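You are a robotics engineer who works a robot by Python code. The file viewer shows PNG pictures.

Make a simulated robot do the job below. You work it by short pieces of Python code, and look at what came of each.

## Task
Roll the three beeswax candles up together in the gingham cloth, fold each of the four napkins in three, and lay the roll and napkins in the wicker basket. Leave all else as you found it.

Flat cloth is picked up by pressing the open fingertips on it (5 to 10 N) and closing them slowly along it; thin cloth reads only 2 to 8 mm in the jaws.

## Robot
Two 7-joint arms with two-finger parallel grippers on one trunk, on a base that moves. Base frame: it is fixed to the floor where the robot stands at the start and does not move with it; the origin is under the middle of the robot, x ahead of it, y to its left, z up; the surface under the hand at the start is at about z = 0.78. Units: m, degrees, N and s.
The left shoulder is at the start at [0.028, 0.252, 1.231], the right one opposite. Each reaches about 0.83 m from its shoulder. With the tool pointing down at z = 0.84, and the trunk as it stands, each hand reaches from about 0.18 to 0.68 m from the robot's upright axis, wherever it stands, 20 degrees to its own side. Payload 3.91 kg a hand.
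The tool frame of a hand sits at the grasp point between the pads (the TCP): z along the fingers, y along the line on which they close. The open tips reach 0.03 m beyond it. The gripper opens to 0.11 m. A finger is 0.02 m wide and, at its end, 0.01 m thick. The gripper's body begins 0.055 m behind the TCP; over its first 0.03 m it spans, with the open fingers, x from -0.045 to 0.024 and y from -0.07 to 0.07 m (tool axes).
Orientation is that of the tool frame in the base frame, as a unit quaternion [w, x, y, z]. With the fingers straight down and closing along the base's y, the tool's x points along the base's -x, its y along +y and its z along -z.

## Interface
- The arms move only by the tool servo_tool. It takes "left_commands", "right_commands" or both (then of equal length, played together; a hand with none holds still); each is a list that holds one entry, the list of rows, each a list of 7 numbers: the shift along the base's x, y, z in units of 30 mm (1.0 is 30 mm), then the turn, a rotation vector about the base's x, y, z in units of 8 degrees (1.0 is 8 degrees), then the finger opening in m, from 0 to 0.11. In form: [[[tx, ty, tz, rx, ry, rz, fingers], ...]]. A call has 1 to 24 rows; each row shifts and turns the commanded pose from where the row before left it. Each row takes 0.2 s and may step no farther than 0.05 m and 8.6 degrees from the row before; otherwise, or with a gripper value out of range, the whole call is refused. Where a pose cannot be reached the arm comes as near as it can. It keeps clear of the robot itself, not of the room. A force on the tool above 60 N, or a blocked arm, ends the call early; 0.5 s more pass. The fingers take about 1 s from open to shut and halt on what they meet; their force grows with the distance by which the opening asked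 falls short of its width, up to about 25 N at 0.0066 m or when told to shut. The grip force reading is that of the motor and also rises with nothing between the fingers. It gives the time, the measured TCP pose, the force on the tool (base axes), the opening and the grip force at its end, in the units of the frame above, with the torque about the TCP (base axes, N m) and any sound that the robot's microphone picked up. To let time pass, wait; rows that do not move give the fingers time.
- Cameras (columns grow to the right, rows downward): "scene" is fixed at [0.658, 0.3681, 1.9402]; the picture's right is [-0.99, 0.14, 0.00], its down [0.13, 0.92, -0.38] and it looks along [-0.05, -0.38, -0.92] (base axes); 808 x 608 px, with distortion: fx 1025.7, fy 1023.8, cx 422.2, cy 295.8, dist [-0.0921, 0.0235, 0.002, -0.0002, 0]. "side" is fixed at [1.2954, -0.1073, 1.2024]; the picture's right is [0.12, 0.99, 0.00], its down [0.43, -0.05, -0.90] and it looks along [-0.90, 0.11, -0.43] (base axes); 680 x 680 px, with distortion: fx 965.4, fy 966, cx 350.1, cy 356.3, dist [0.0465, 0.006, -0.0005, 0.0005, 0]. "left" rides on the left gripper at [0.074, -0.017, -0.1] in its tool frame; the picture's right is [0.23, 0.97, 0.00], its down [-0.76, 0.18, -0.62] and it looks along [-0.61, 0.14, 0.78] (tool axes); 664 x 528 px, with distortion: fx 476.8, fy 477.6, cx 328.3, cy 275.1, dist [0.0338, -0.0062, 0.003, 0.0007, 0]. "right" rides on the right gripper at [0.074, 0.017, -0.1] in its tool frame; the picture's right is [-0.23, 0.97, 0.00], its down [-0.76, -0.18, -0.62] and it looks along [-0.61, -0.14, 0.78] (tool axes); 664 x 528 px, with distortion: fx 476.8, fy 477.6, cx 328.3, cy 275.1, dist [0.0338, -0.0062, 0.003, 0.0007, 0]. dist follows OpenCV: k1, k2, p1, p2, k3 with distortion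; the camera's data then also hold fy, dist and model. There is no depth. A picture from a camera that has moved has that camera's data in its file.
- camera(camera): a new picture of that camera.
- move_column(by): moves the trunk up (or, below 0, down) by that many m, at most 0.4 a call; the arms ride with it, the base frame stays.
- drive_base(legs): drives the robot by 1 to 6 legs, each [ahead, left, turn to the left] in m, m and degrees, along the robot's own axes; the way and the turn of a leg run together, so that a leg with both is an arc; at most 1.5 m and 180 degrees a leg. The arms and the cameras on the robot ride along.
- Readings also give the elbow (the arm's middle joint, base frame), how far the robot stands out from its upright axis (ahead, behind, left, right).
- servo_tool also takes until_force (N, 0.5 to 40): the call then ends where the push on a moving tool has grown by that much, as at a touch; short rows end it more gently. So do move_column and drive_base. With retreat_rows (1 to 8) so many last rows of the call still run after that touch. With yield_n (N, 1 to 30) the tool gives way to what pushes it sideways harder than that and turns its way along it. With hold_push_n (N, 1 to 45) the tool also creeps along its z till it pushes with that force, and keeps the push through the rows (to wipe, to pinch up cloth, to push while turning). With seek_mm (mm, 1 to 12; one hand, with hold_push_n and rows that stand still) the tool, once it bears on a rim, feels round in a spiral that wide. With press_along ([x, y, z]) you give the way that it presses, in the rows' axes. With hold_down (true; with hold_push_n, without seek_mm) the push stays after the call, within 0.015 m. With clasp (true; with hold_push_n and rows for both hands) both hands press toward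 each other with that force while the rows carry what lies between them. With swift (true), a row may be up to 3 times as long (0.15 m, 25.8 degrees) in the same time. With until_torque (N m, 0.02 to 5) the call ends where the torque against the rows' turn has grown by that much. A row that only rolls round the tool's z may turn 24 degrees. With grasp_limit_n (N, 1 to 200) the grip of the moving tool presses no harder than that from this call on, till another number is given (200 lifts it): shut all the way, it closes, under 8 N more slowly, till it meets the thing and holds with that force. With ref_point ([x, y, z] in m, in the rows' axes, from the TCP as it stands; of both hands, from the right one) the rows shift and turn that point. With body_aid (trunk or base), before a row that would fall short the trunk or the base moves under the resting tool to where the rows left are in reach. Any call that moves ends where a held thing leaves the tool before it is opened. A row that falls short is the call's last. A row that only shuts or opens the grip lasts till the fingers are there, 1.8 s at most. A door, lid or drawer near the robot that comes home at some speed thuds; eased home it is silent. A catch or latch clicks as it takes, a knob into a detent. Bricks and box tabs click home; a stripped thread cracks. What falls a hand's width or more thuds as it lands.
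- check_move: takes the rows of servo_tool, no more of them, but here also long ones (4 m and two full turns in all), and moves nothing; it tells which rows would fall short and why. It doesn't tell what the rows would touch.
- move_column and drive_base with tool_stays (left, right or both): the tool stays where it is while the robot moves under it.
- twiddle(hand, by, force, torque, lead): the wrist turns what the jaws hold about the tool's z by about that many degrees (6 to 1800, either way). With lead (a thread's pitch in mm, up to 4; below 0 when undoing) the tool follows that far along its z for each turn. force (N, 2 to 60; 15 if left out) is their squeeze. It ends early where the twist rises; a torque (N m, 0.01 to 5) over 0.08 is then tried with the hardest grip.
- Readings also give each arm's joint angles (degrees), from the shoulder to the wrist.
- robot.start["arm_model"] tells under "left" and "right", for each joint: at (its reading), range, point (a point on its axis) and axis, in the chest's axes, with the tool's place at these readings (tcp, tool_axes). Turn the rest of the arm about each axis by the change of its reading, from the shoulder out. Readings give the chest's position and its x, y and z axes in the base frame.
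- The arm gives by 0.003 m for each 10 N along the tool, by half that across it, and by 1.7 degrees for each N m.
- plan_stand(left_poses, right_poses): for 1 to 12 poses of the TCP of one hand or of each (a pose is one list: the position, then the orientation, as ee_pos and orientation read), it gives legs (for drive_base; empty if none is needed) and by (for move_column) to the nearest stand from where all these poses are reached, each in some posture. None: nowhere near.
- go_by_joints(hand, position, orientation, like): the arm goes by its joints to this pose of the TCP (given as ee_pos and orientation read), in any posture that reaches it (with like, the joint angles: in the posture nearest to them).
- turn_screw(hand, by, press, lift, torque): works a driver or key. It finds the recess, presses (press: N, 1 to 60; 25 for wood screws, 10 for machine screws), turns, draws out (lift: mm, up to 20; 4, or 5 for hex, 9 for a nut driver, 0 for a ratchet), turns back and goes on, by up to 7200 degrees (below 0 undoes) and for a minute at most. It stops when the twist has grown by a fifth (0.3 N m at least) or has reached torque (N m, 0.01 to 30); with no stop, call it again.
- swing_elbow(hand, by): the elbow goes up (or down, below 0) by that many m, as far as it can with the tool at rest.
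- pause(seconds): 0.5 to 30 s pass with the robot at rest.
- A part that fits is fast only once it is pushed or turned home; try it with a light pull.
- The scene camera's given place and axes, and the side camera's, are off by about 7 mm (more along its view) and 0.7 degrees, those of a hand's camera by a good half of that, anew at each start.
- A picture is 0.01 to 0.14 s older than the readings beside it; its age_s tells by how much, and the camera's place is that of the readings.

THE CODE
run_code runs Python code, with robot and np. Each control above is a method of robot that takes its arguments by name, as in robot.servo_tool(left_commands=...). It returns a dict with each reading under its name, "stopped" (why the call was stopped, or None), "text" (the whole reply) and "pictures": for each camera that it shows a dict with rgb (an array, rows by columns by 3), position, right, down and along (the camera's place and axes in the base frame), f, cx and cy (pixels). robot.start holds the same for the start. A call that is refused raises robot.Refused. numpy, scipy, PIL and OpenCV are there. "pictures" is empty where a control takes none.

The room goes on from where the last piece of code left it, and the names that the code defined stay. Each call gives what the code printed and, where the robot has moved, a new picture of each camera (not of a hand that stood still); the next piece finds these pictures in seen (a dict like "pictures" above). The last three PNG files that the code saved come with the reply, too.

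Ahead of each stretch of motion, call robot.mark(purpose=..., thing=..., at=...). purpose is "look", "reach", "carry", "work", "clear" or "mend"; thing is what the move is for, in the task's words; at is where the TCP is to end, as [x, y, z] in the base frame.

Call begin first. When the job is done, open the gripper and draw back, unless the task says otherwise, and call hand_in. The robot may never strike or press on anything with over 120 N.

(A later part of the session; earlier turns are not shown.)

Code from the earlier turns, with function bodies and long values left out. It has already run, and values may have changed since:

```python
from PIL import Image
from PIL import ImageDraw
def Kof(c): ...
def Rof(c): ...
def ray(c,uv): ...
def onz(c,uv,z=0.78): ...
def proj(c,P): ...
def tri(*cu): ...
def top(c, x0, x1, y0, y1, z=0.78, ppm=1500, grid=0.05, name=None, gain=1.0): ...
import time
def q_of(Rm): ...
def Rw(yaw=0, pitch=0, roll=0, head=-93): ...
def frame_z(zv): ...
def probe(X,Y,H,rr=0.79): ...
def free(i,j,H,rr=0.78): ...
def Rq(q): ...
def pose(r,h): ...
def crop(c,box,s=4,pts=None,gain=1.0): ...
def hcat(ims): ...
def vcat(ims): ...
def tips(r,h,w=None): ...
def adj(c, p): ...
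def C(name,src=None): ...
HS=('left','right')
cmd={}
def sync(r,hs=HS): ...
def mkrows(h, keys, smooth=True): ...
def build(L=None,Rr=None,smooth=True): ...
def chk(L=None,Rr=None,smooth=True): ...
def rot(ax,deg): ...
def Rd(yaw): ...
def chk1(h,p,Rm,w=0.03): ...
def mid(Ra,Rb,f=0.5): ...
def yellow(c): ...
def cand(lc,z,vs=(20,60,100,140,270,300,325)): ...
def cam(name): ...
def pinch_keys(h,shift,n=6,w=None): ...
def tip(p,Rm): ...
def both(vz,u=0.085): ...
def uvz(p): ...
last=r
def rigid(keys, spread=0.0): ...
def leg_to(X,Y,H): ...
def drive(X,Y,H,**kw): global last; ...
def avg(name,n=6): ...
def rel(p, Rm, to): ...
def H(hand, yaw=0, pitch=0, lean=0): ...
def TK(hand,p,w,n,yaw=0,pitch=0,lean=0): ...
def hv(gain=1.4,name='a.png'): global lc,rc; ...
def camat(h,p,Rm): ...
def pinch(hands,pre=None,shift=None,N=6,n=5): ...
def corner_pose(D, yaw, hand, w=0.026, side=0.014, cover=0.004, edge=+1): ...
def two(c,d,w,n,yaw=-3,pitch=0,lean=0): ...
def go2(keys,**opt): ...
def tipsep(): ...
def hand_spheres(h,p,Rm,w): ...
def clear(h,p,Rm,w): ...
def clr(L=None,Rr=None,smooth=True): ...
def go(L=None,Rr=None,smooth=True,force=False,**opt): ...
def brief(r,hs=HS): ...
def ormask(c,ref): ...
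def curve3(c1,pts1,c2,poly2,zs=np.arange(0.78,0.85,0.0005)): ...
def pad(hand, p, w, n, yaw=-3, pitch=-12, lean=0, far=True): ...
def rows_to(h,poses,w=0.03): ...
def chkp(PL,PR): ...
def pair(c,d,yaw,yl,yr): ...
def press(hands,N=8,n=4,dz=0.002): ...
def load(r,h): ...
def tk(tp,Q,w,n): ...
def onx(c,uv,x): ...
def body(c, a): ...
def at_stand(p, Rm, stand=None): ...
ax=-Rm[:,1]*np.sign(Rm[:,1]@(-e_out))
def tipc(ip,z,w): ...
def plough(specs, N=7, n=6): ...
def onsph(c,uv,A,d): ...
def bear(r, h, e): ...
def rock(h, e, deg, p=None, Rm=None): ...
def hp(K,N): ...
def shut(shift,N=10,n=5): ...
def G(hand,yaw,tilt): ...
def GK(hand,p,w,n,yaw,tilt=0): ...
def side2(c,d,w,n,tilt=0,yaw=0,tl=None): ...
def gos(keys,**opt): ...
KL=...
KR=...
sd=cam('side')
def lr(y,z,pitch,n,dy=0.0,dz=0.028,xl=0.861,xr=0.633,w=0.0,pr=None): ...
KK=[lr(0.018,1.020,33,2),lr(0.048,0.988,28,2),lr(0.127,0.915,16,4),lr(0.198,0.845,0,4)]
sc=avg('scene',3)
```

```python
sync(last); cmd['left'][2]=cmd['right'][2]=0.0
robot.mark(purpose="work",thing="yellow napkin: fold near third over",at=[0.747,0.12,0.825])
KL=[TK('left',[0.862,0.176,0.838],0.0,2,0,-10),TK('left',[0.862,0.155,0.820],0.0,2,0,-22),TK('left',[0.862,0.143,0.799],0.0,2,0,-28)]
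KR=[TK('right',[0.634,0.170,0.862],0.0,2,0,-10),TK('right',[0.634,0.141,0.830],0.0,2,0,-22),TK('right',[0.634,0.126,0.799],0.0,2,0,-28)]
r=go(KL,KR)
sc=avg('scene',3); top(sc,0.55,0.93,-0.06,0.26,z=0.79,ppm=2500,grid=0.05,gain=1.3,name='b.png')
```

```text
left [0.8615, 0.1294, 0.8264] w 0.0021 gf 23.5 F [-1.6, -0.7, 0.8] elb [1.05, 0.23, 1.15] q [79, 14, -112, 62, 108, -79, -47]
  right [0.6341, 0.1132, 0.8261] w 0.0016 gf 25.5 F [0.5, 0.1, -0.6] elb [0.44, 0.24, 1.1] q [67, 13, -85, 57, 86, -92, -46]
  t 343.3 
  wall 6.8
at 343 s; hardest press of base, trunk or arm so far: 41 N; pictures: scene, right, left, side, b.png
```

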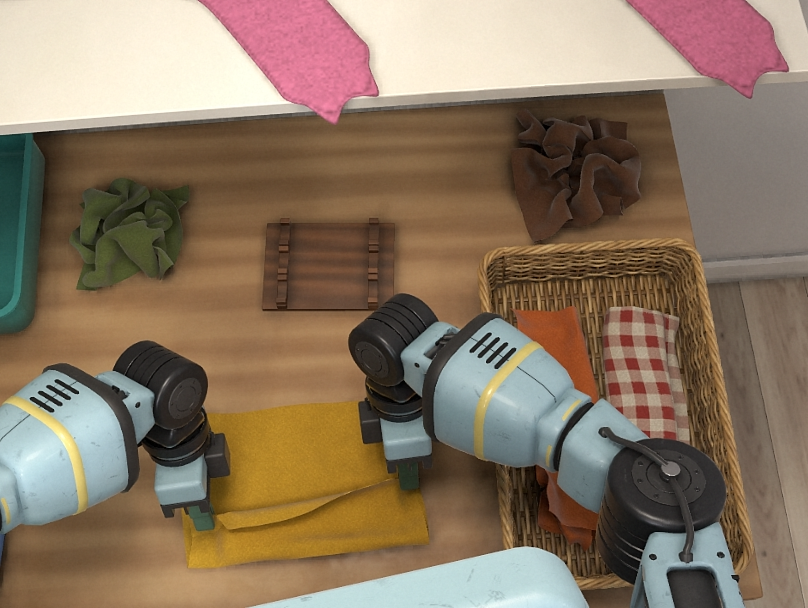

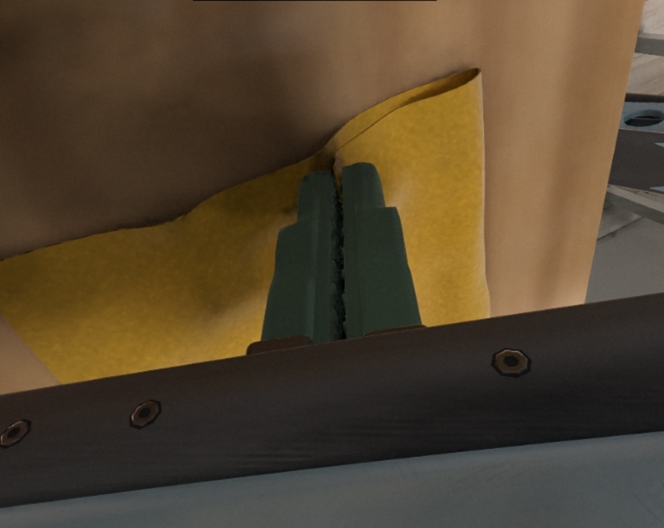

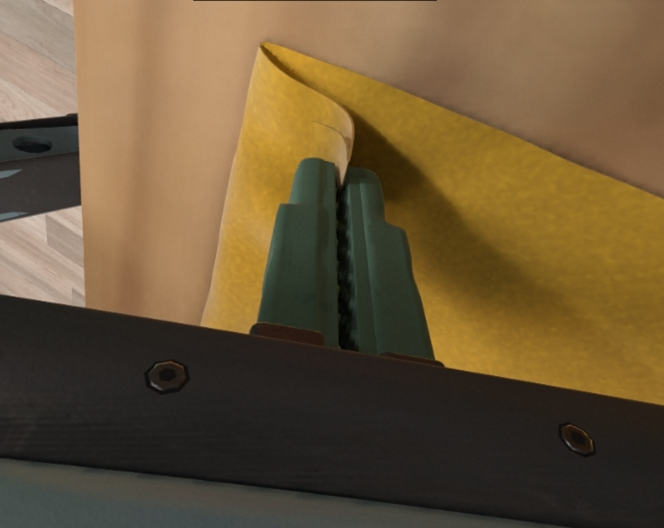

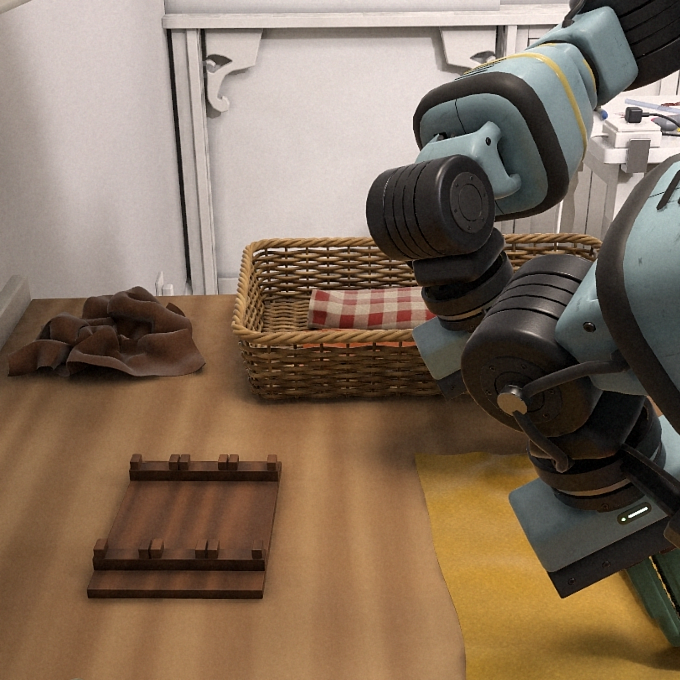

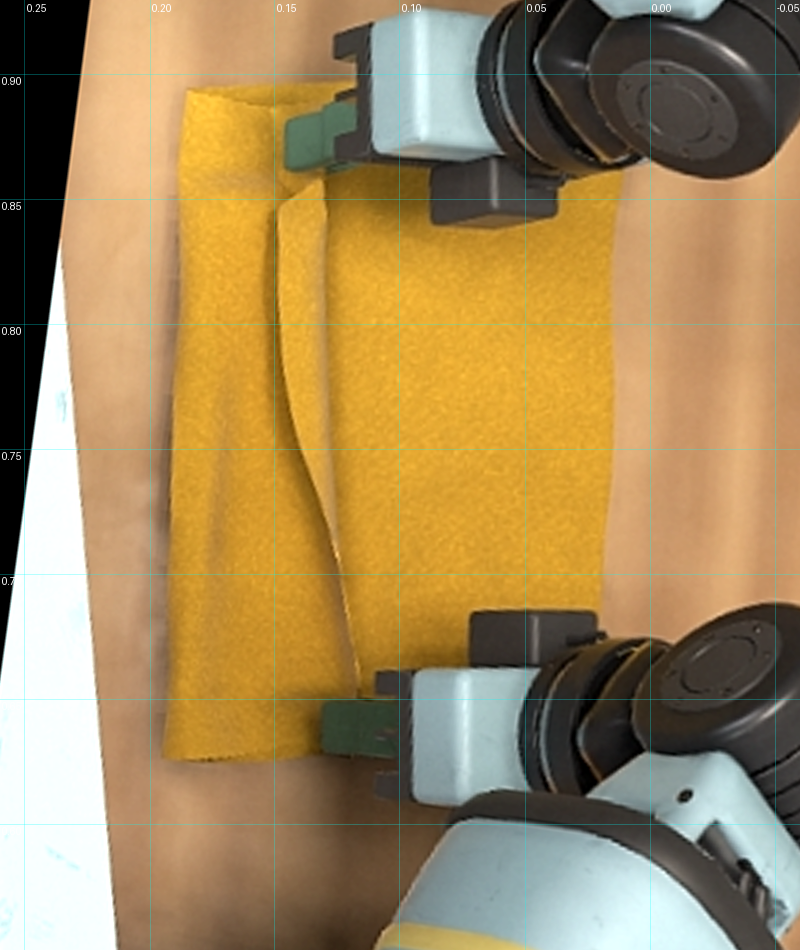

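```python
robot.mark(purpose="work",thing="yellow napkin: let go and smooth the first flap",at=[0.755,0.04,0.84])
def npad(h,p,w,n,pitch): return pad(h,p,w,n,yaw=0,pitch=pitch,far=False)
KL=[TK('left',[0.862,0.156,0.806],0.032,3,0,-26),npad('left',[0.860,0.168,0.7995],0.034,4,8),npad('left',[0.858,0.130,0.798],0.034,3,10),npad('left',[0.858,0.098,0.798],0.034,3,10),TK('left',[0.862,0.058,0.818],0.034,2,0,4),TK('left',[0.866,0.032,0.812],0.034,2,-2,0)]
KR=[TK('right',[0.634,0.127,0.801],0.016,3,0,-28),TK('right',[0.635,0.108,0.803],0.02,4,0,-20),TK('right',[0.640,0.085,0.818],0.03,3,0,-10),TK('right',[0.646,0.055,0.82],0.034,4,-2,0),TK('right',[0.648,0.042,0.812],0.034,3,-2,0)]
print(clr(KL,KR)); r=go(KL,KR)
sc=avg('scene',3); lc=cam('left'); rc=cam('right')
hcat([top(sc,0.58,0.93,-0.02,0.22,z=0.785,ppm=2000,grid=0.025,gain=1.3),top(lc,0.58,0.93,-0.02,0.22,z=0.783,ppm=2000,grid=0.025,gain=1.3),top(rc,0.58,0.93,-0.02,0.22,z=0.783,ppm=2000,grid=0.025,gain=1.3)]).save('b.png')
```

```text
{'left': [0.267, 0.156, 0.073], 'right': [0.044, 0.154, 0.069]}
  left [0.8653, 0.0329, 0.8429] w 0.0324 gf 0.1 F [-0.7, -0.4, 0.1] elb [1.05, 0.22, 1.19] q [86, 15, -116, 65, 92, -60, -41]
  right [0.6485, 0.0438, 0.8422] w 0.0334 gf 0.1 F [0.5, 0.0, 0.1] elb [0.42, 0.24, 1.12] q [70, 16, -88, 68, 68, -76, -33]
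  t 347.9 
  wall 7.7
at 348 s; hardest press of base, trunk or arm so far: 41 N; pictures: scene, right, left, side, b.png
```

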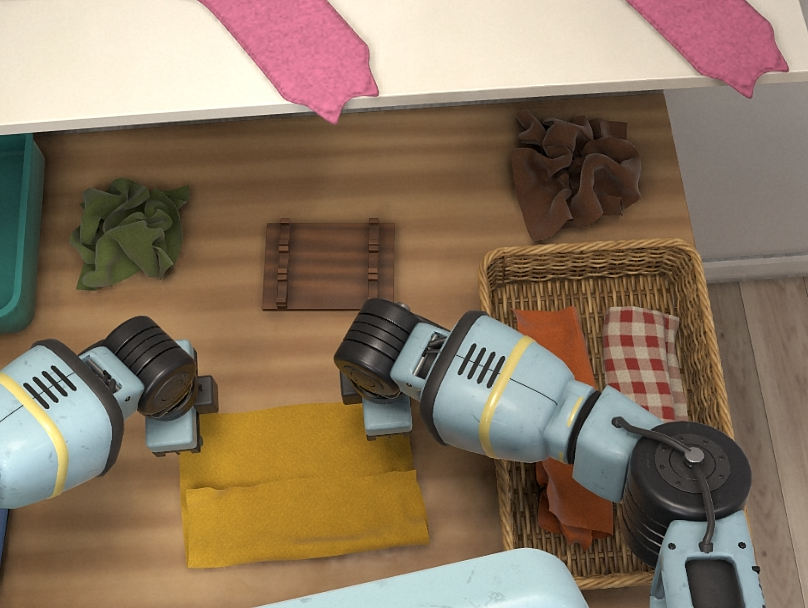

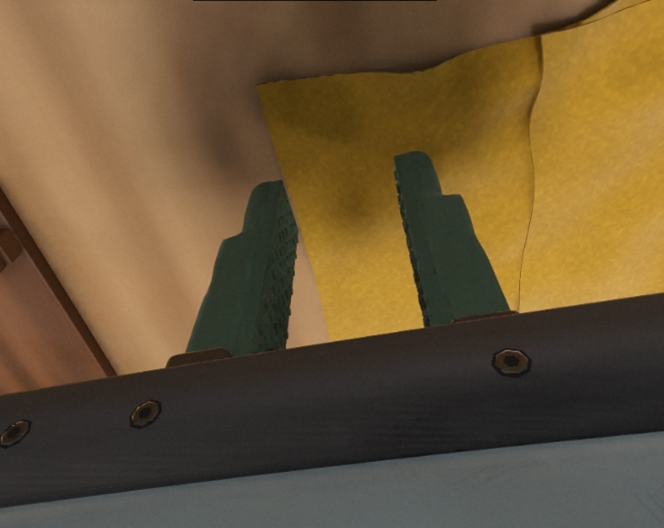

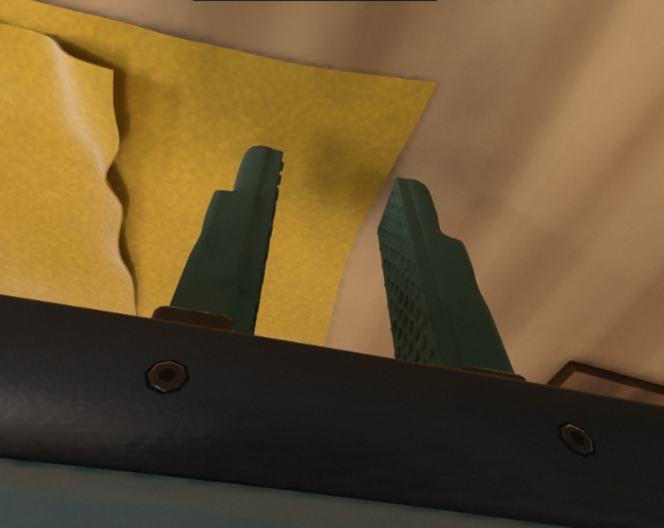

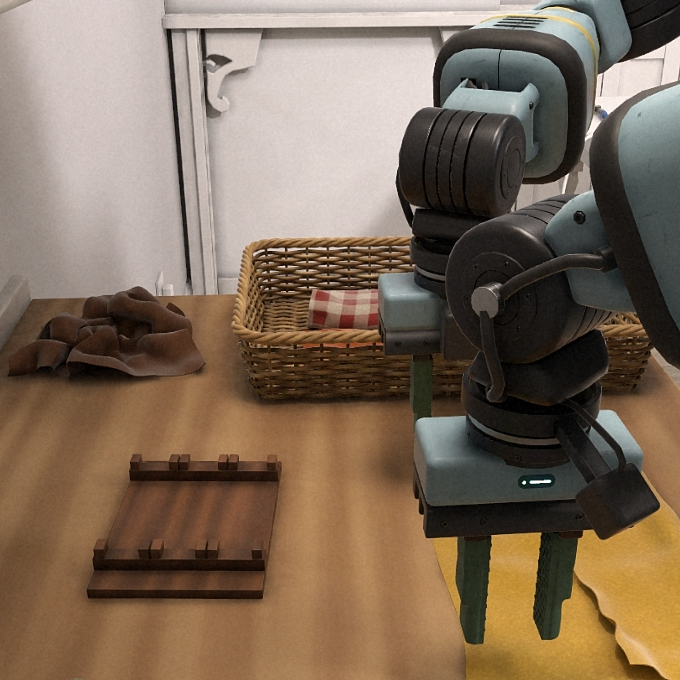

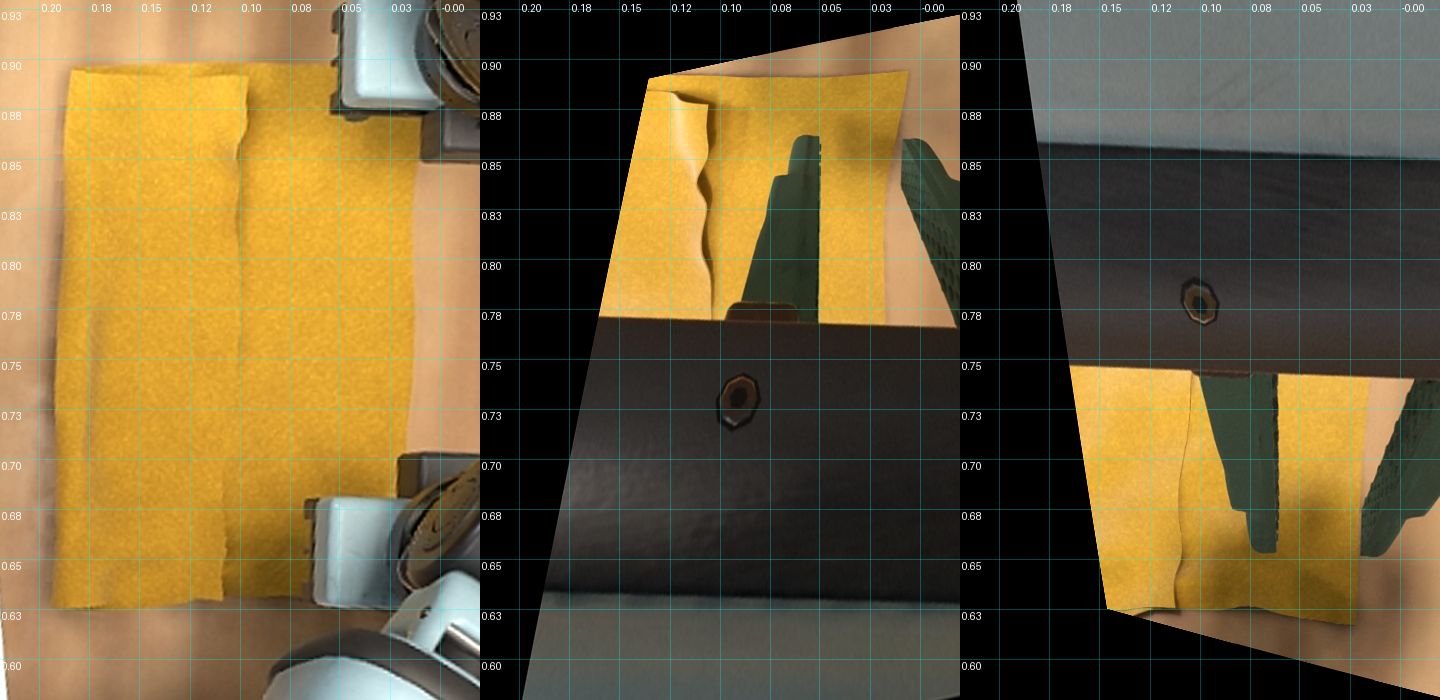

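```python
robot.mark(purpose="reach",thing="yellow napkin: far edge",at=[0.755,0.048,0.811])
r=go([TK('left',[0.864,0.0335,0.784],0.0325,2,-6,0)],[TK('right',[0.648,0.0425,0.784],0.0335,2,-2,0)])
T0={h:np.array(r[h+'_wrist_torque']) for h in HS}
r=pinch(HS,None,{'left':[0.001,0.010,0],'right':[0,0.010,0]},N=8)
hv()
```

```text
left [0.8632, 0.0347, 0.8138] w 0.0324 gf 0.0 F [-0.8, -0.4, 0.1] elb [1.04, 0.23, 1.16] q [82, 13, -115, 61, 91, -58, -47]
  right [0.6486, 0.0441, 0.8147] w 0.0334 gf 0.1 F [0.7, -0.1, 0.1] elb [0.43, 0.24, 1.1] q [68, 15, -88, 64, 67, -73, -34]
  t 349.4 
  wall 2.4
  left [0.8642, 0.0428, 0.81] w 0.0018 gf 22.4 F [-2.0, -2.1, 8.1] elb [1.05, 0.23, 1.17] q [82, 14, -116, 64, 89, -57, -44]
  right [0.6492, 0.053, 0.8096] w 0.002 gf 23.0 F [0.9, -1.9, 8.0] elb [0.43, 0.24, 1.1] q [67, 16, -88, 66, 66, -73, -33]
  t 352.0 
  wall 8.8
at 352 s; hardest press of base, trunk or arm so far: 41 N; pictures: scene, right, left, side, a.png
```

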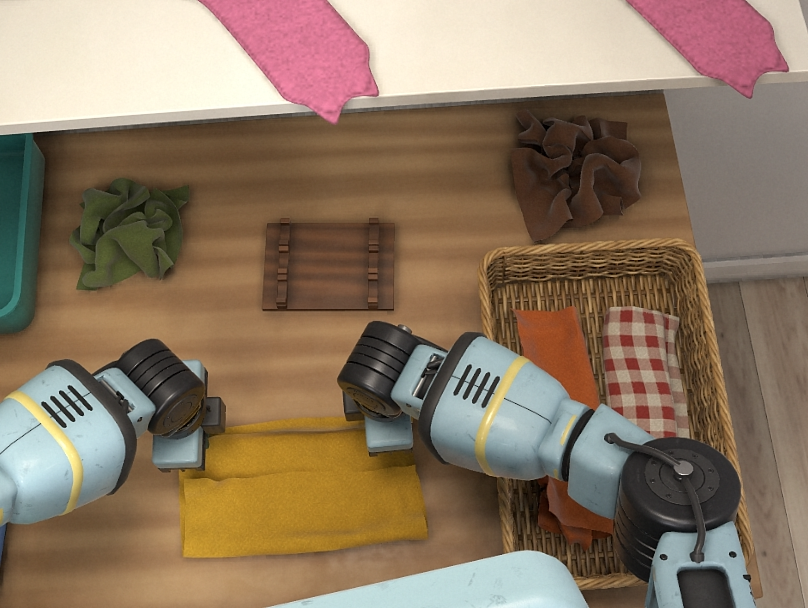

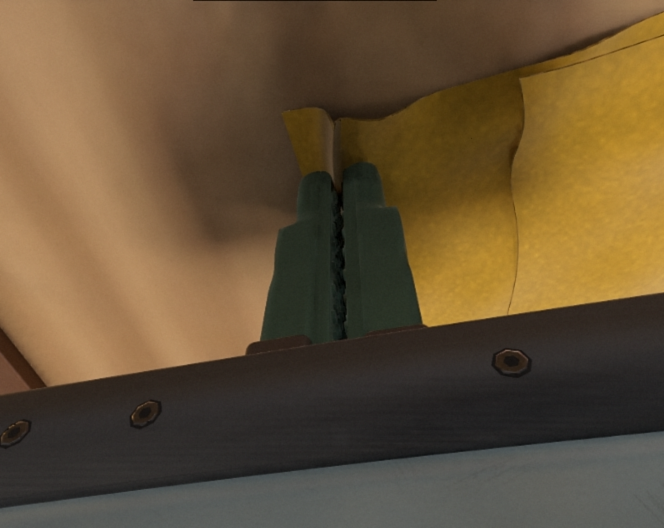

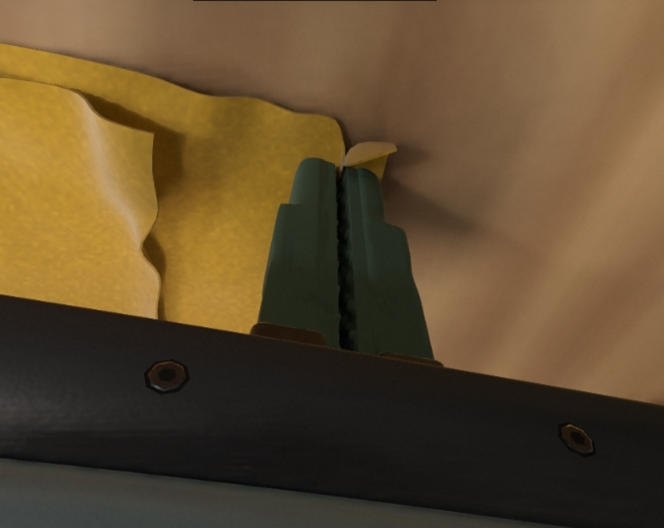

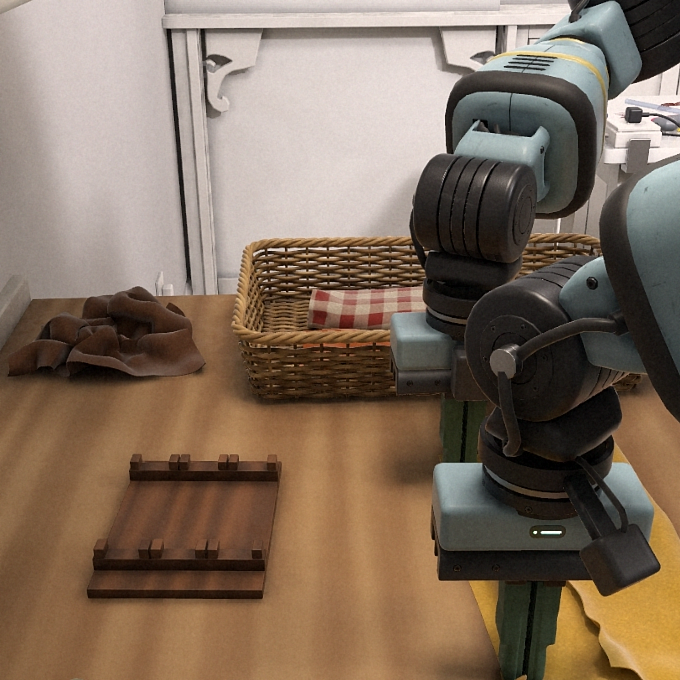

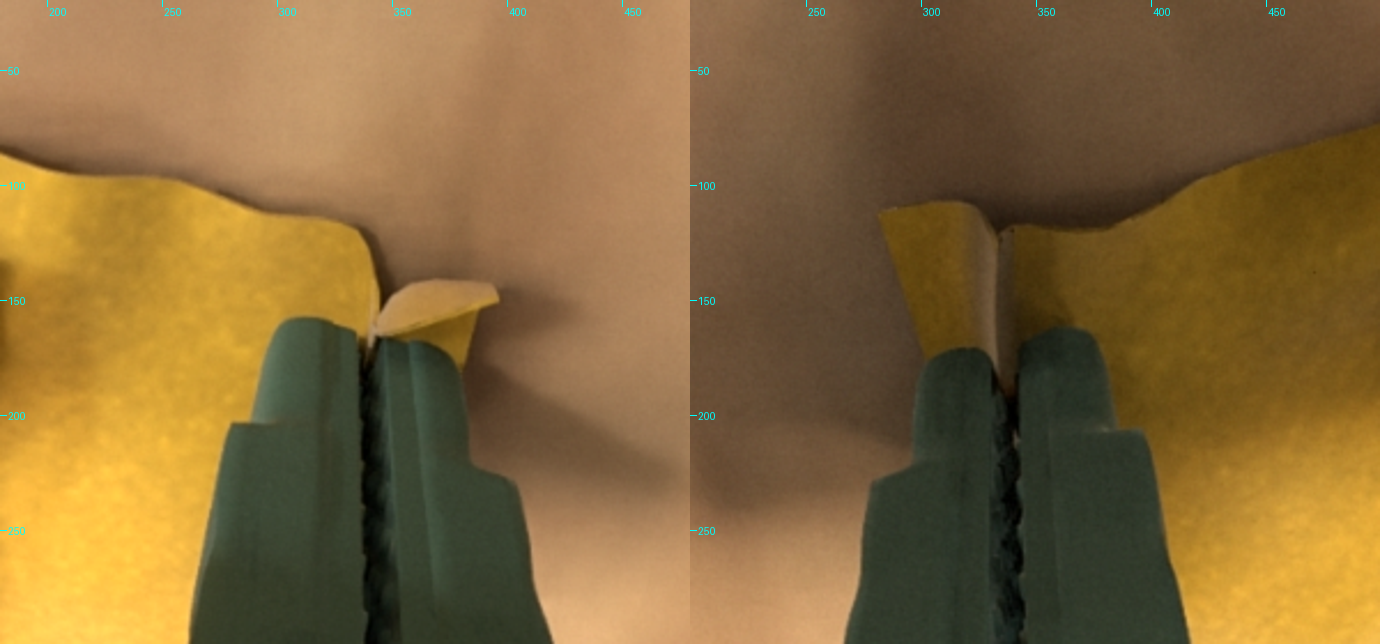

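```python
sc=avg('scene',3); top(sc,0.58,0.93,-0.02,0.22,z=0.787,ppm=2500,grid=0.025,gain=1.3,name='c.png')
robot.mark(purpose="work",thing="yellow napkin: fold far third over",at=[0.757,0.155,0.826])
def fold2(yl,yr,zl=0.801,pitch=28,r_=0.046):
    K={}
    for h,y1 in (('left',yl),('right',yr)):
        p,Rm,_=cmd[h]; t=p+0.03*Rm[:,2]; y0=t[1]; x=t[0]+(-0.0005 if h=='left' else 0.0005)
        K[h]=[TK(h,[x,y0+f*(y1-y0),z],0.0,2,-2,pt) for f,z,pt in ((0.05,0.800,2),(0.27,0.783+r_*0.87,9),(0.56,0.783+r_,16),(0.84,0.783+r_*0.78,23),(1.0,zl,pitch))]
    return K['left'],K['right']
KL,KR=fold2(0.136,0.147); print(clr(KL,KR)); r=go(KL,KR)
sc=avg('scene',3); top(sc,0.58,0.93,-0.02,0.22,z=0.79,ppm=2500,grid=0.025,gain=1.3,name='b.png')
```

```text
{'left': [0.27, 0.181, 0.07], 'right': [0.031, 0.179, 0.07]}
  off right [-0.4  0.9 -2.1] 0.3
  left [0.8644, 0.1514, 0.8267] w 0.0018 gf 22.3 F [0.1, -0.2, -0.6] elb [1.12, 0.25, 1.17] q [83, 27, -125, 109, 30, -62, 18]
  right [0.6498, 0.162, 0.8254] w 0.002 gf 23.4 F [0.5, 0.0, 0.2] elb [0.36, 0.28, 1.08] q [62, 28, -100, 108, 23, -79, 7]
  t 354.5 
  wall 9.9
at 354 s; hardest press of base, trunk or arm so far: 41 N; pictures: scene, right, left, side, c.png, b.png
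```

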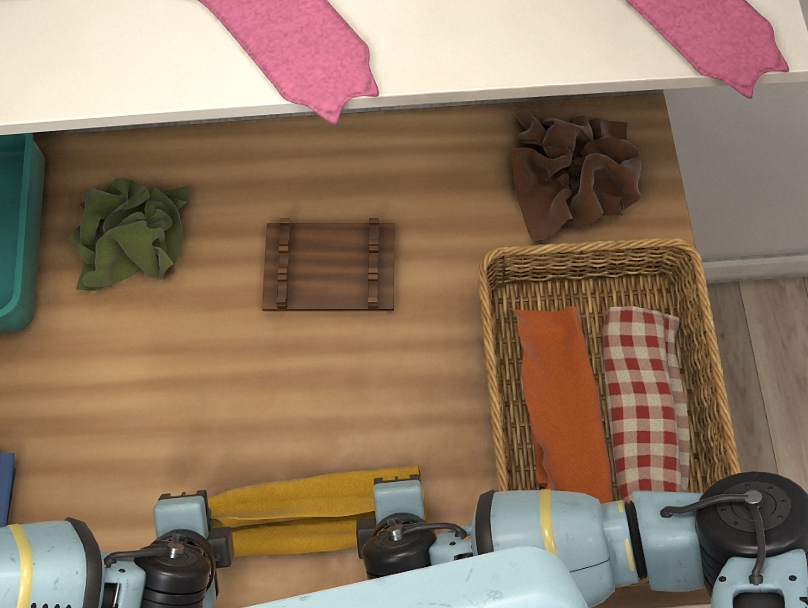

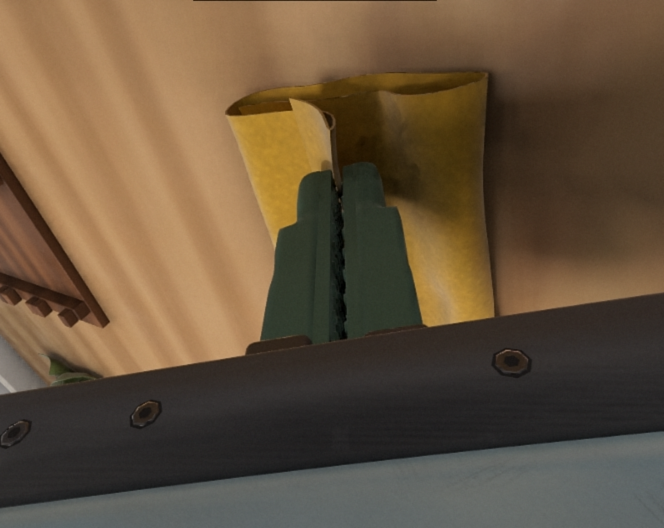

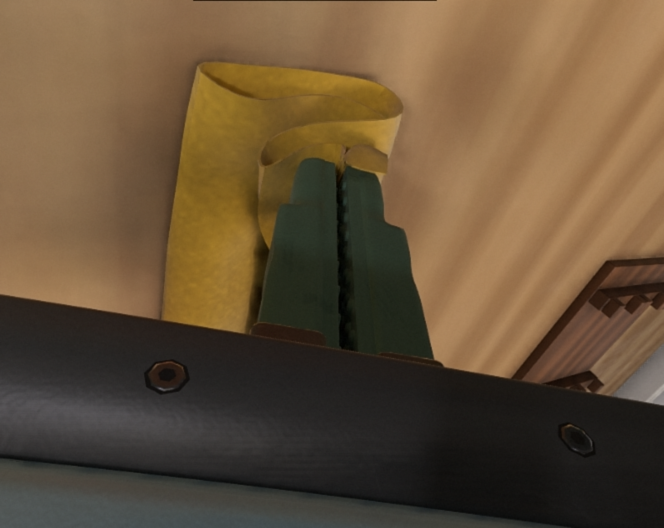

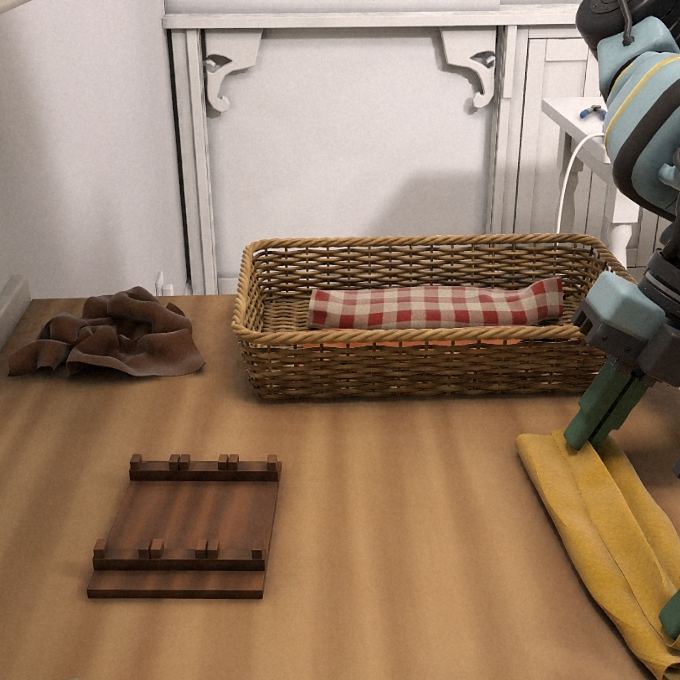

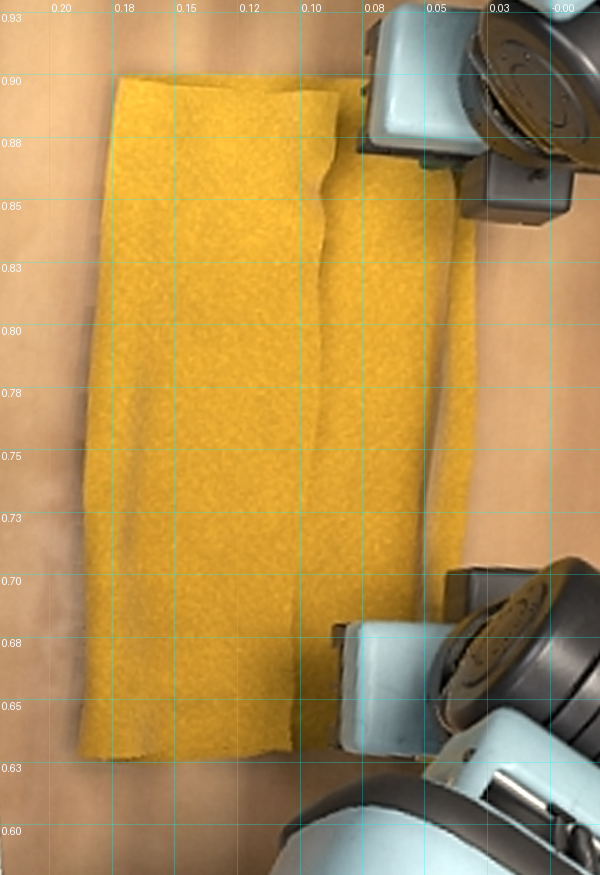

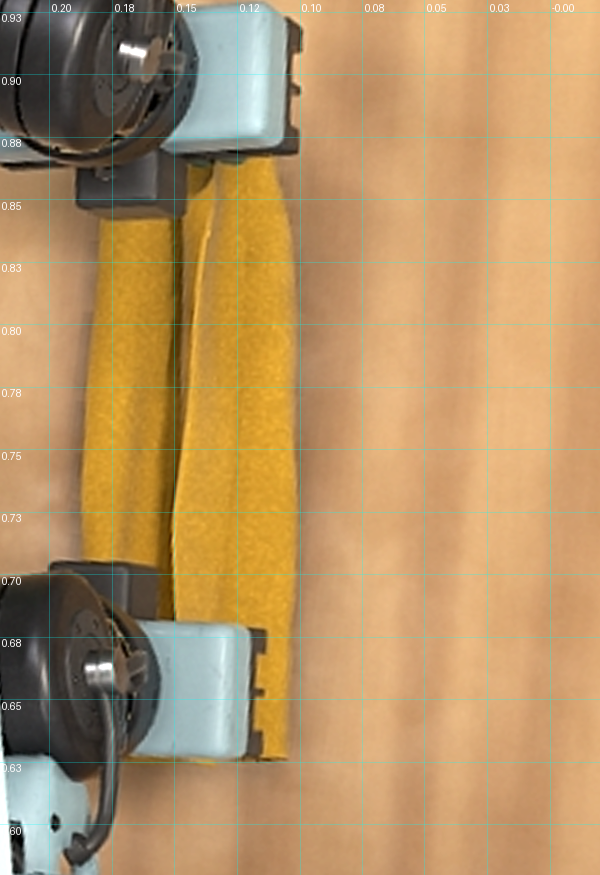

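```python
import inspect
sc=cam('scene'); sd=cam('side')
hv(1.4,'a.png')
hcat([top(sc,0.55,1.1,-0.35,0.3,0.785,1300,gain=1.3),crop(sd,(200,200,680,600),1.6)]).save('b.png')
```

```text
at 354 s; hardest press of base, trunk or arm so far: 41 N; pictures: a.png, b.png
```

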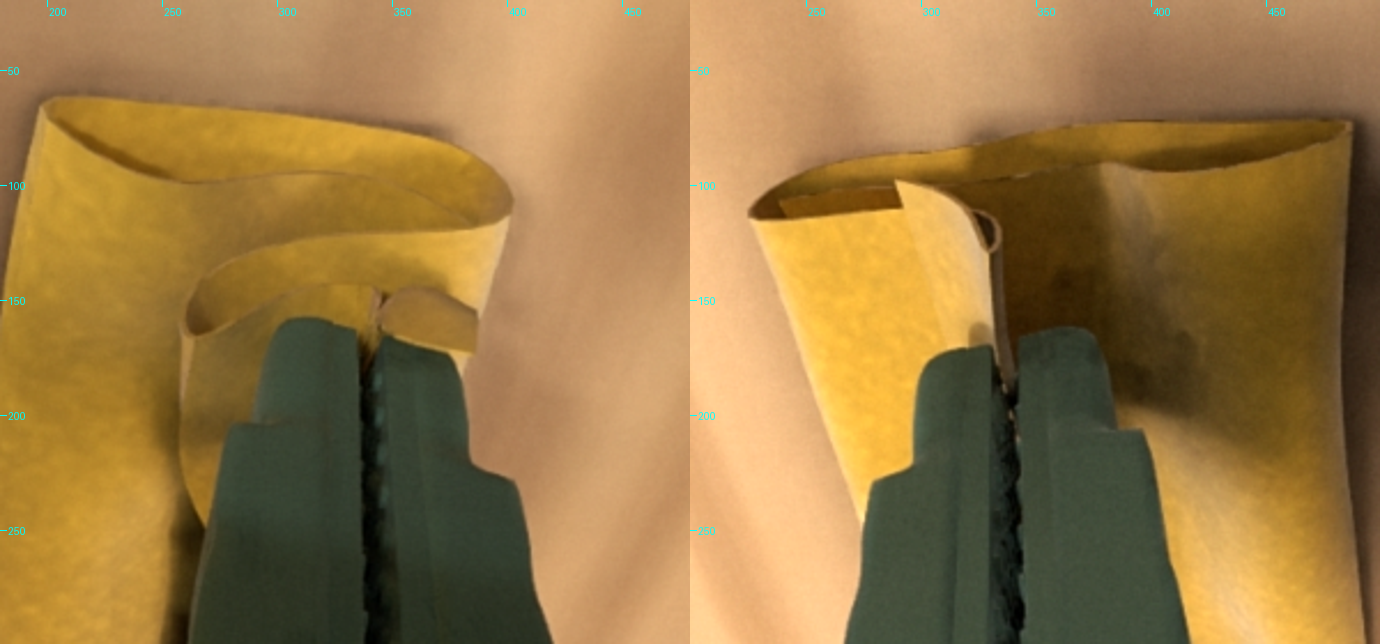

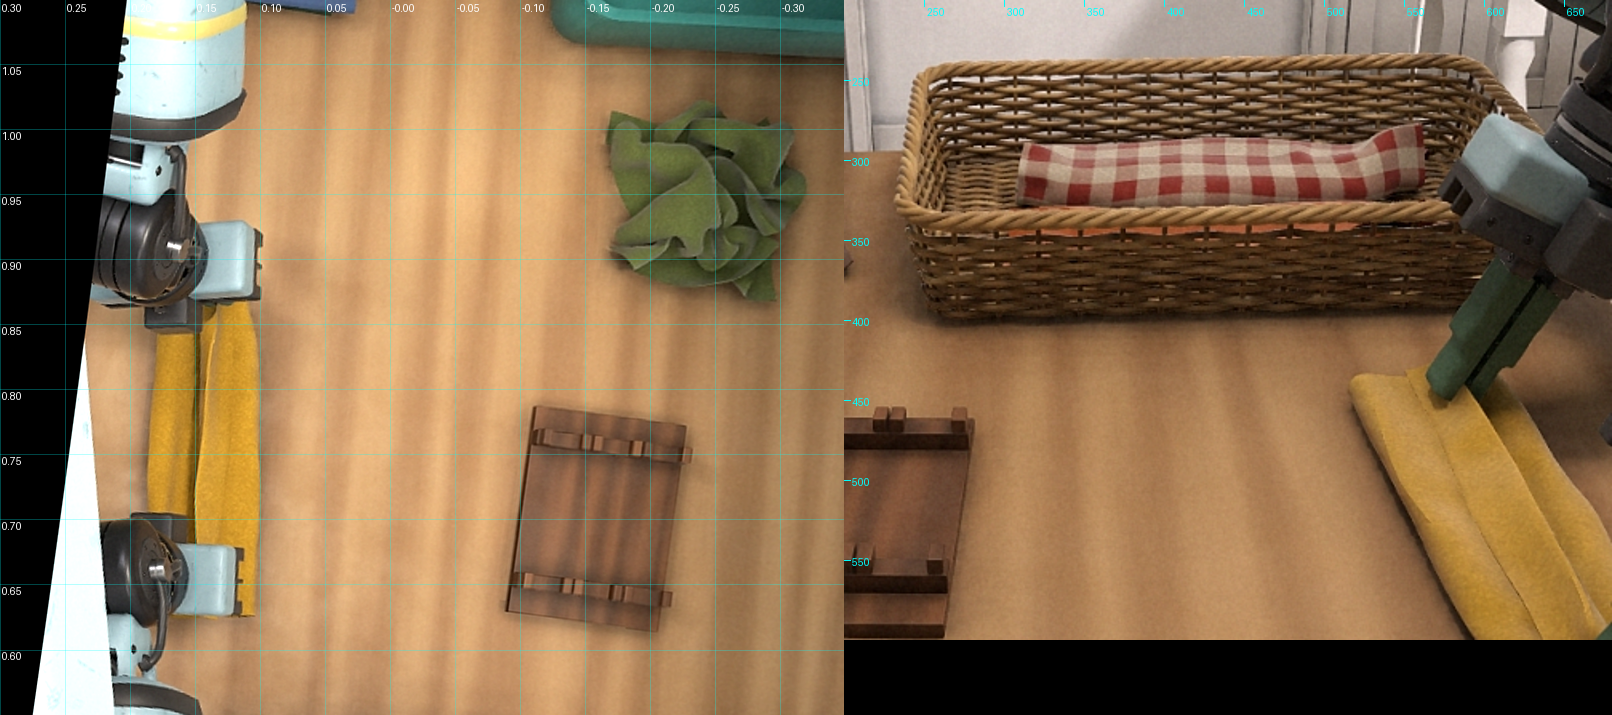

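```python
for z in (0.79,0.795,0.80,0.805):
    print(z,'L hem corner',onz(lc,(387,154),z).round(4),'L hem2',onz(lc,(386,173),z).round(4),'S',onz(lc,(260,163),z).round(4),'far',onz(lc,(401,110),z).round(4),'| R hem',onz(rc,(290,98),z).round(4),'R loop',onz(rc,(333,122),z).round(4),'far',onz(rc,(226,112),z).round(4))
print(onz(lc,(199,66),0.785),onz(rc,(487,73),0.785))
crop(sd,(500,380,680,600),5).save('a.png')
print(tipsep())
```

```text
0.79 L hem corner [0.8711 0.1137 0.79  ] L hem2 [0.8641 0.1117 0.79  ] S [0.8701 0.1577 0.79  ] far [0.8859 0.1134 0.79  ] | R hem [0.6207 0.1326 0.79  ] R loop [0.6291 0.1456 0.79  ] far [0.6234 0.1049 0.79  ]
0.795 L hem corner [0.8739 0.1178 0.795 ] L hem2 [0.8671 0.1159 0.795 ] S [0.8729 0.16   0.795 ] far [0.888  0.1176 0.795 ] | R hem [0.619  0.1364 0.795 ] R loop [0.627  0.1488 0.795 ] far [0.6215 0.1098 0.795 ]
0.8 L hem corner [0.8767 0.122  0.8   ] L hem2 [0.8702 0.1201 0.8   ] S [0.8757 0.1622 0.8   ] far [0.8901 0.1217 0.8   ] | R hem [0.6172 0.1402 0.8   ] R loop [0.6249 0.1521 0.8   ] far [0.6196 0.1147 0.8   ]
0.805 L hem corner [0.8795 0.1261 0.805 ] L hem2 [0.8733 0.1244 0.805 ] S [0.8785 0.1644 0.805 ] far [0.8923 0.1259 0.805 ] | R hem [0.6155 0.1439 0.805 ] R loop [0.6228 0.1553 0.805 ] far [0.6178 0.1196 0.805 ]
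[0.89424047 0.17437095 0.785     ] [0.62111399 0.19037903 0.785     ]
([array([0.86396723, 0.13748321, 0.80012679]), array([0.64930814, 0.14803283, 0.79885426])], np.float64(0.21492193003362897))
at 354 s; hardest press of base, trunk or arm so far: 41 N; pictures: a.png
```

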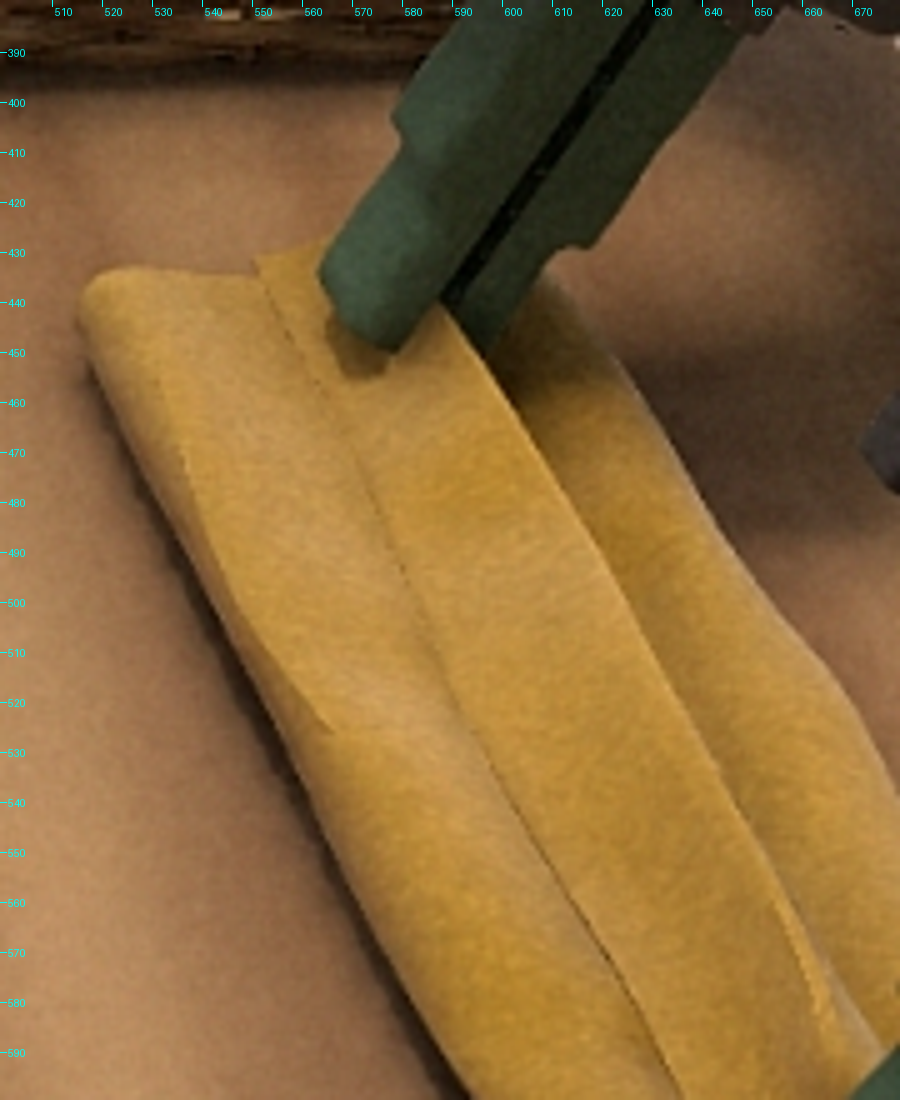

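```python
print(tri((sd,(551,431)),(rc,(290,98))))
print(tri((sd,(516,439)),(rc,(226,112))))
hcat([crop(sc,(150,60,480,190),4,None,1.3)]).save('a.png')
hcat([crop(lc,(180,40,440,260),3,None,1.5),crop(rc,(200,40,460,260),3,None,1.5)]).save('b.png')
```

```text
(array([0.61804544, 0.14087773, 0.79905468]), [0.0013, 0.0013])
(array([0.62168365, 0.11087431, 0.79521263]), [0.0008, 0.0008])
at 354 s; hardest press of base, trunk or arm so far: 41 N; pictures: a.png, b.png
```

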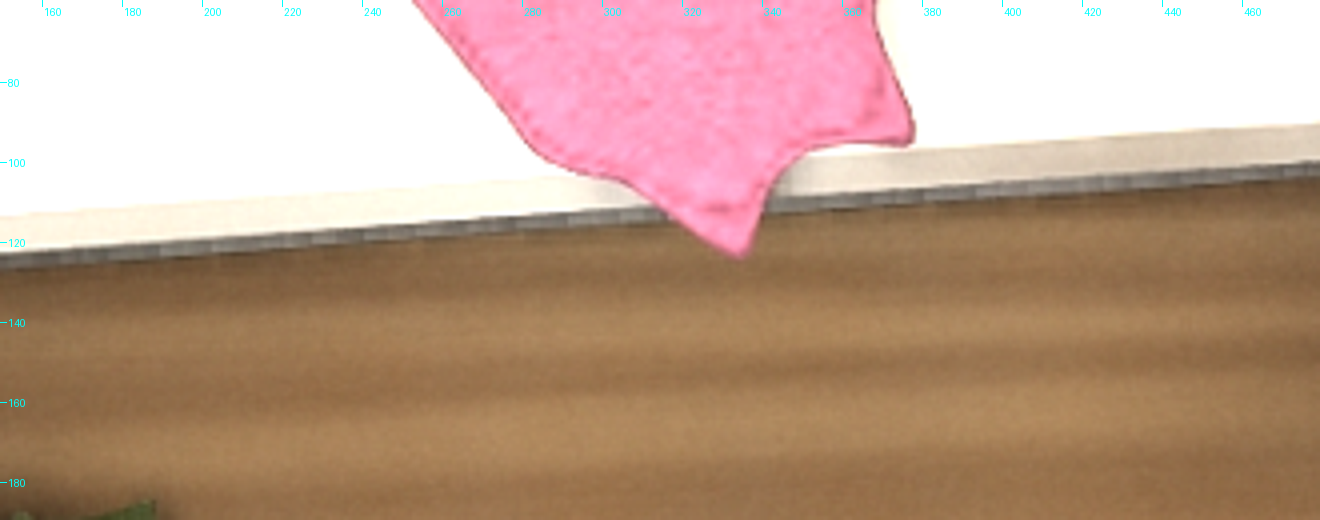

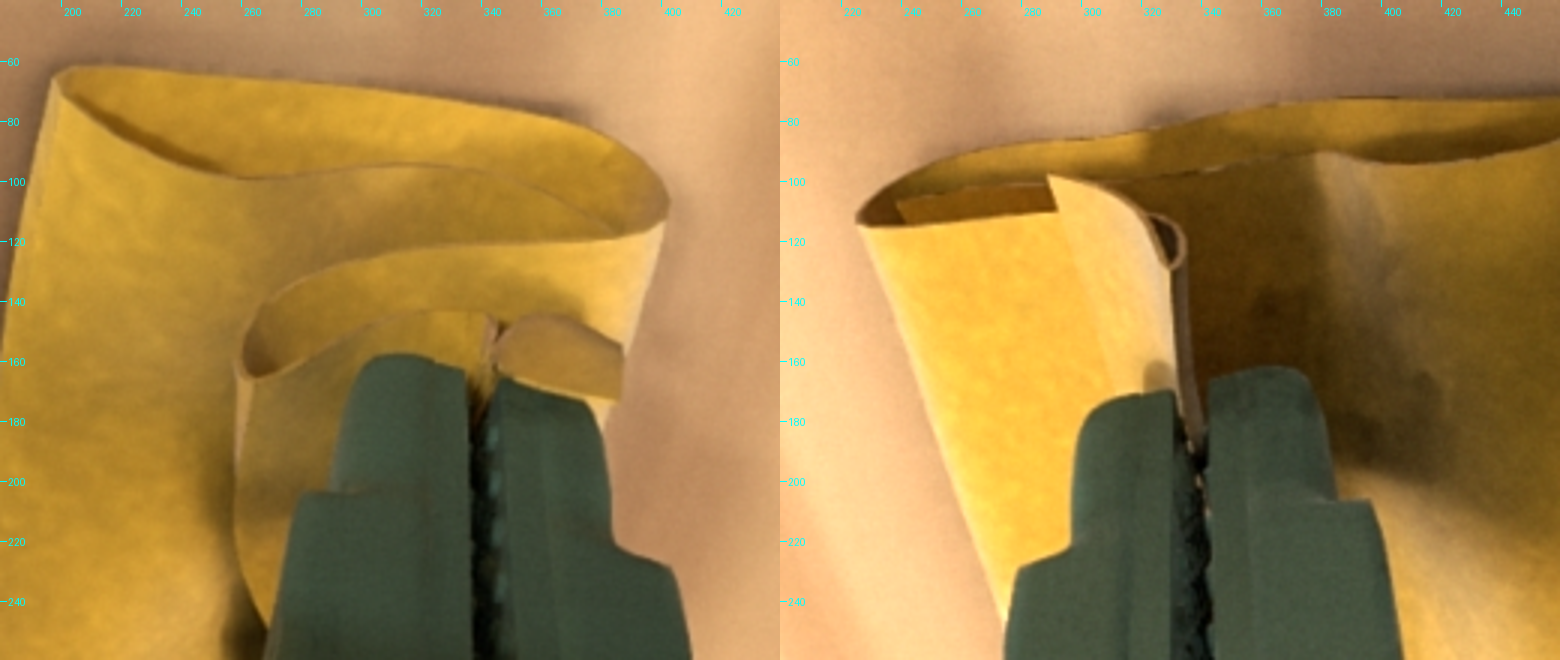

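```python
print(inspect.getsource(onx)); 
prof=[(385,116),(365,104),(345,97),(320,94),(290,96),(262,99),(240,95),(220,85),(205,73),(199,66),(204,62),(230,63),(270,66),(310,69),(345,74),(370,80),(388,90),(399,102),(401,110),(395,116),(380,119),(340,121),(310,123),(290,128),(272,138),(262,150),(259,161),(264,166),(278,161),(292,151),(310,144),(335,143),(345,148),(345,157),(352,148),(363,144),(376,148),(387,154)]
import matplotlib
matplotlib.use('Agg')
import matplotlib.pyplot as plt
fig,ax=plt.subplots(2,1,figsize=(10,10))
for x in (0.888,0.893):
    P=onx(lc,prof,x); d=np.r_[0,np.cumsum(np.linalg.norm(np.diff(P,axis=0),axis=1))]
    print(x,d[[9,18,26,33,-1]].round(3)); ax[0].plot(P[:,1],P[:,2],'.-')
ax[0].set_aspect('equal');ax[0].grid();ax[0].invert_xaxis()
profr=[(239,107),(260,103),(290,101),(330,98),(360,93),(382,90),(400,94),(440,92),(470,84),(487,73),(450,72),(400,72),(360,76),(330,82),(290,87),(262,89),(240,98),(226,112),(235,115),(290,110),(320,110),(332,115),(334,124),(329,129),(324,113),(308,102),(290,98)]
for x in (0.618,0.622):
    P=onx(rc,profr,x); d=np.r_[0,np.cumsum(np.linalg.norm(np.diff(P,axis=0),axis=1))]
    print(x,d[[9,17,-1]].round(3)); ax[1].plot(P[:,1],P[:,2],'.-')
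ax[1].set_aspect('equal');ax[1].grid();ax[1].invert_xaxis()
fig.savefig('a.png')
```

```text
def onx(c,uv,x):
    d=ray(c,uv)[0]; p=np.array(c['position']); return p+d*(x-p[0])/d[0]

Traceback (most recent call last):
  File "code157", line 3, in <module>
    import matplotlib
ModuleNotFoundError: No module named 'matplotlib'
at 354 s; hardest press of base, trunk or arm so far: 41 N; pictures: none, as the robot has not moved
```

```python
def plotp(curves,y0=0.05,y1=0.22,z0=0.77,z1=0.84,ppm=6000):
    I=Image.new('RGB',(int((y1-y0)*ppm),int((z1-z0)*ppm)),'white');D=ImageDraw.Draw(I)
    for y in np.arange(y0,y1,0.01): D.line([((y1-y)*ppm,0),((y1-y)*ppm,I.size[1])],fill=(220,220,220)); D.text(((y1-y)*ppm,0),f'{y:.2f}',fill='black')
    for z in np.arange(z0,z1,0.01): D.line([(0,(z1-z)*ppm),(I.size[0],(z1-z)*ppm)],fill=(220,220,220)); D.text((0,(z1-z)*ppm),f'{z:.2f}',fill='black')
    for P,c in zip(curves,['red','blue','green','black']):
        D.line([((y1-p[1])*ppm,(z1-p[2])*ppm) for p in P],fill=c,width=2)
    return I
profr=[(239,107),(260,103),(290,101),(330,98),(360,93),(382,90),(400,94),(440,92),(470,84),(487,73),(450,72),(400,72),(360,76),(330,82),(290,87),(262,89),(240,98),(226,112),(235,115),(290,110),(320,110),(332,115),(334,124),(329,129),(324,113),(308,102),(290,98)]
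A=[];B=[]
for x in (0.888,0.893):
    P=np.array([onx(lc,u,x) for u in prof]); d=np.r_[0,np.cumsum(np.linalg.norm(np.diff(P,axis=0),axis=1))]; A.append(P)
    print(x,d[[9,18,26,33,-1]].round(3))
for x in (0.618,0.622):
    P=np.array([onx(rc,u,x) for u in profr]); d=np.r_[0,np.cumsum(np.linalg.norm(np.diff(P,axis=0),axis=1))]; B.append(P)
    print(x,d[[9,17,-1]].round(3))
plotp(A).save('a.png');plotp(B).save('b.png')
```

```text
0.888 [0.069 0.152 0.215 0.249 0.266]
0.893 [0.061 0.135 0.192 0.223 0.238]
0.618 [0.078 0.17  0.257]
0.622 [0.085 0.187 0.282]
at 354 s; hardest press of base, trunk or arm so far: 41 N; pictures: a.png, b.png
```

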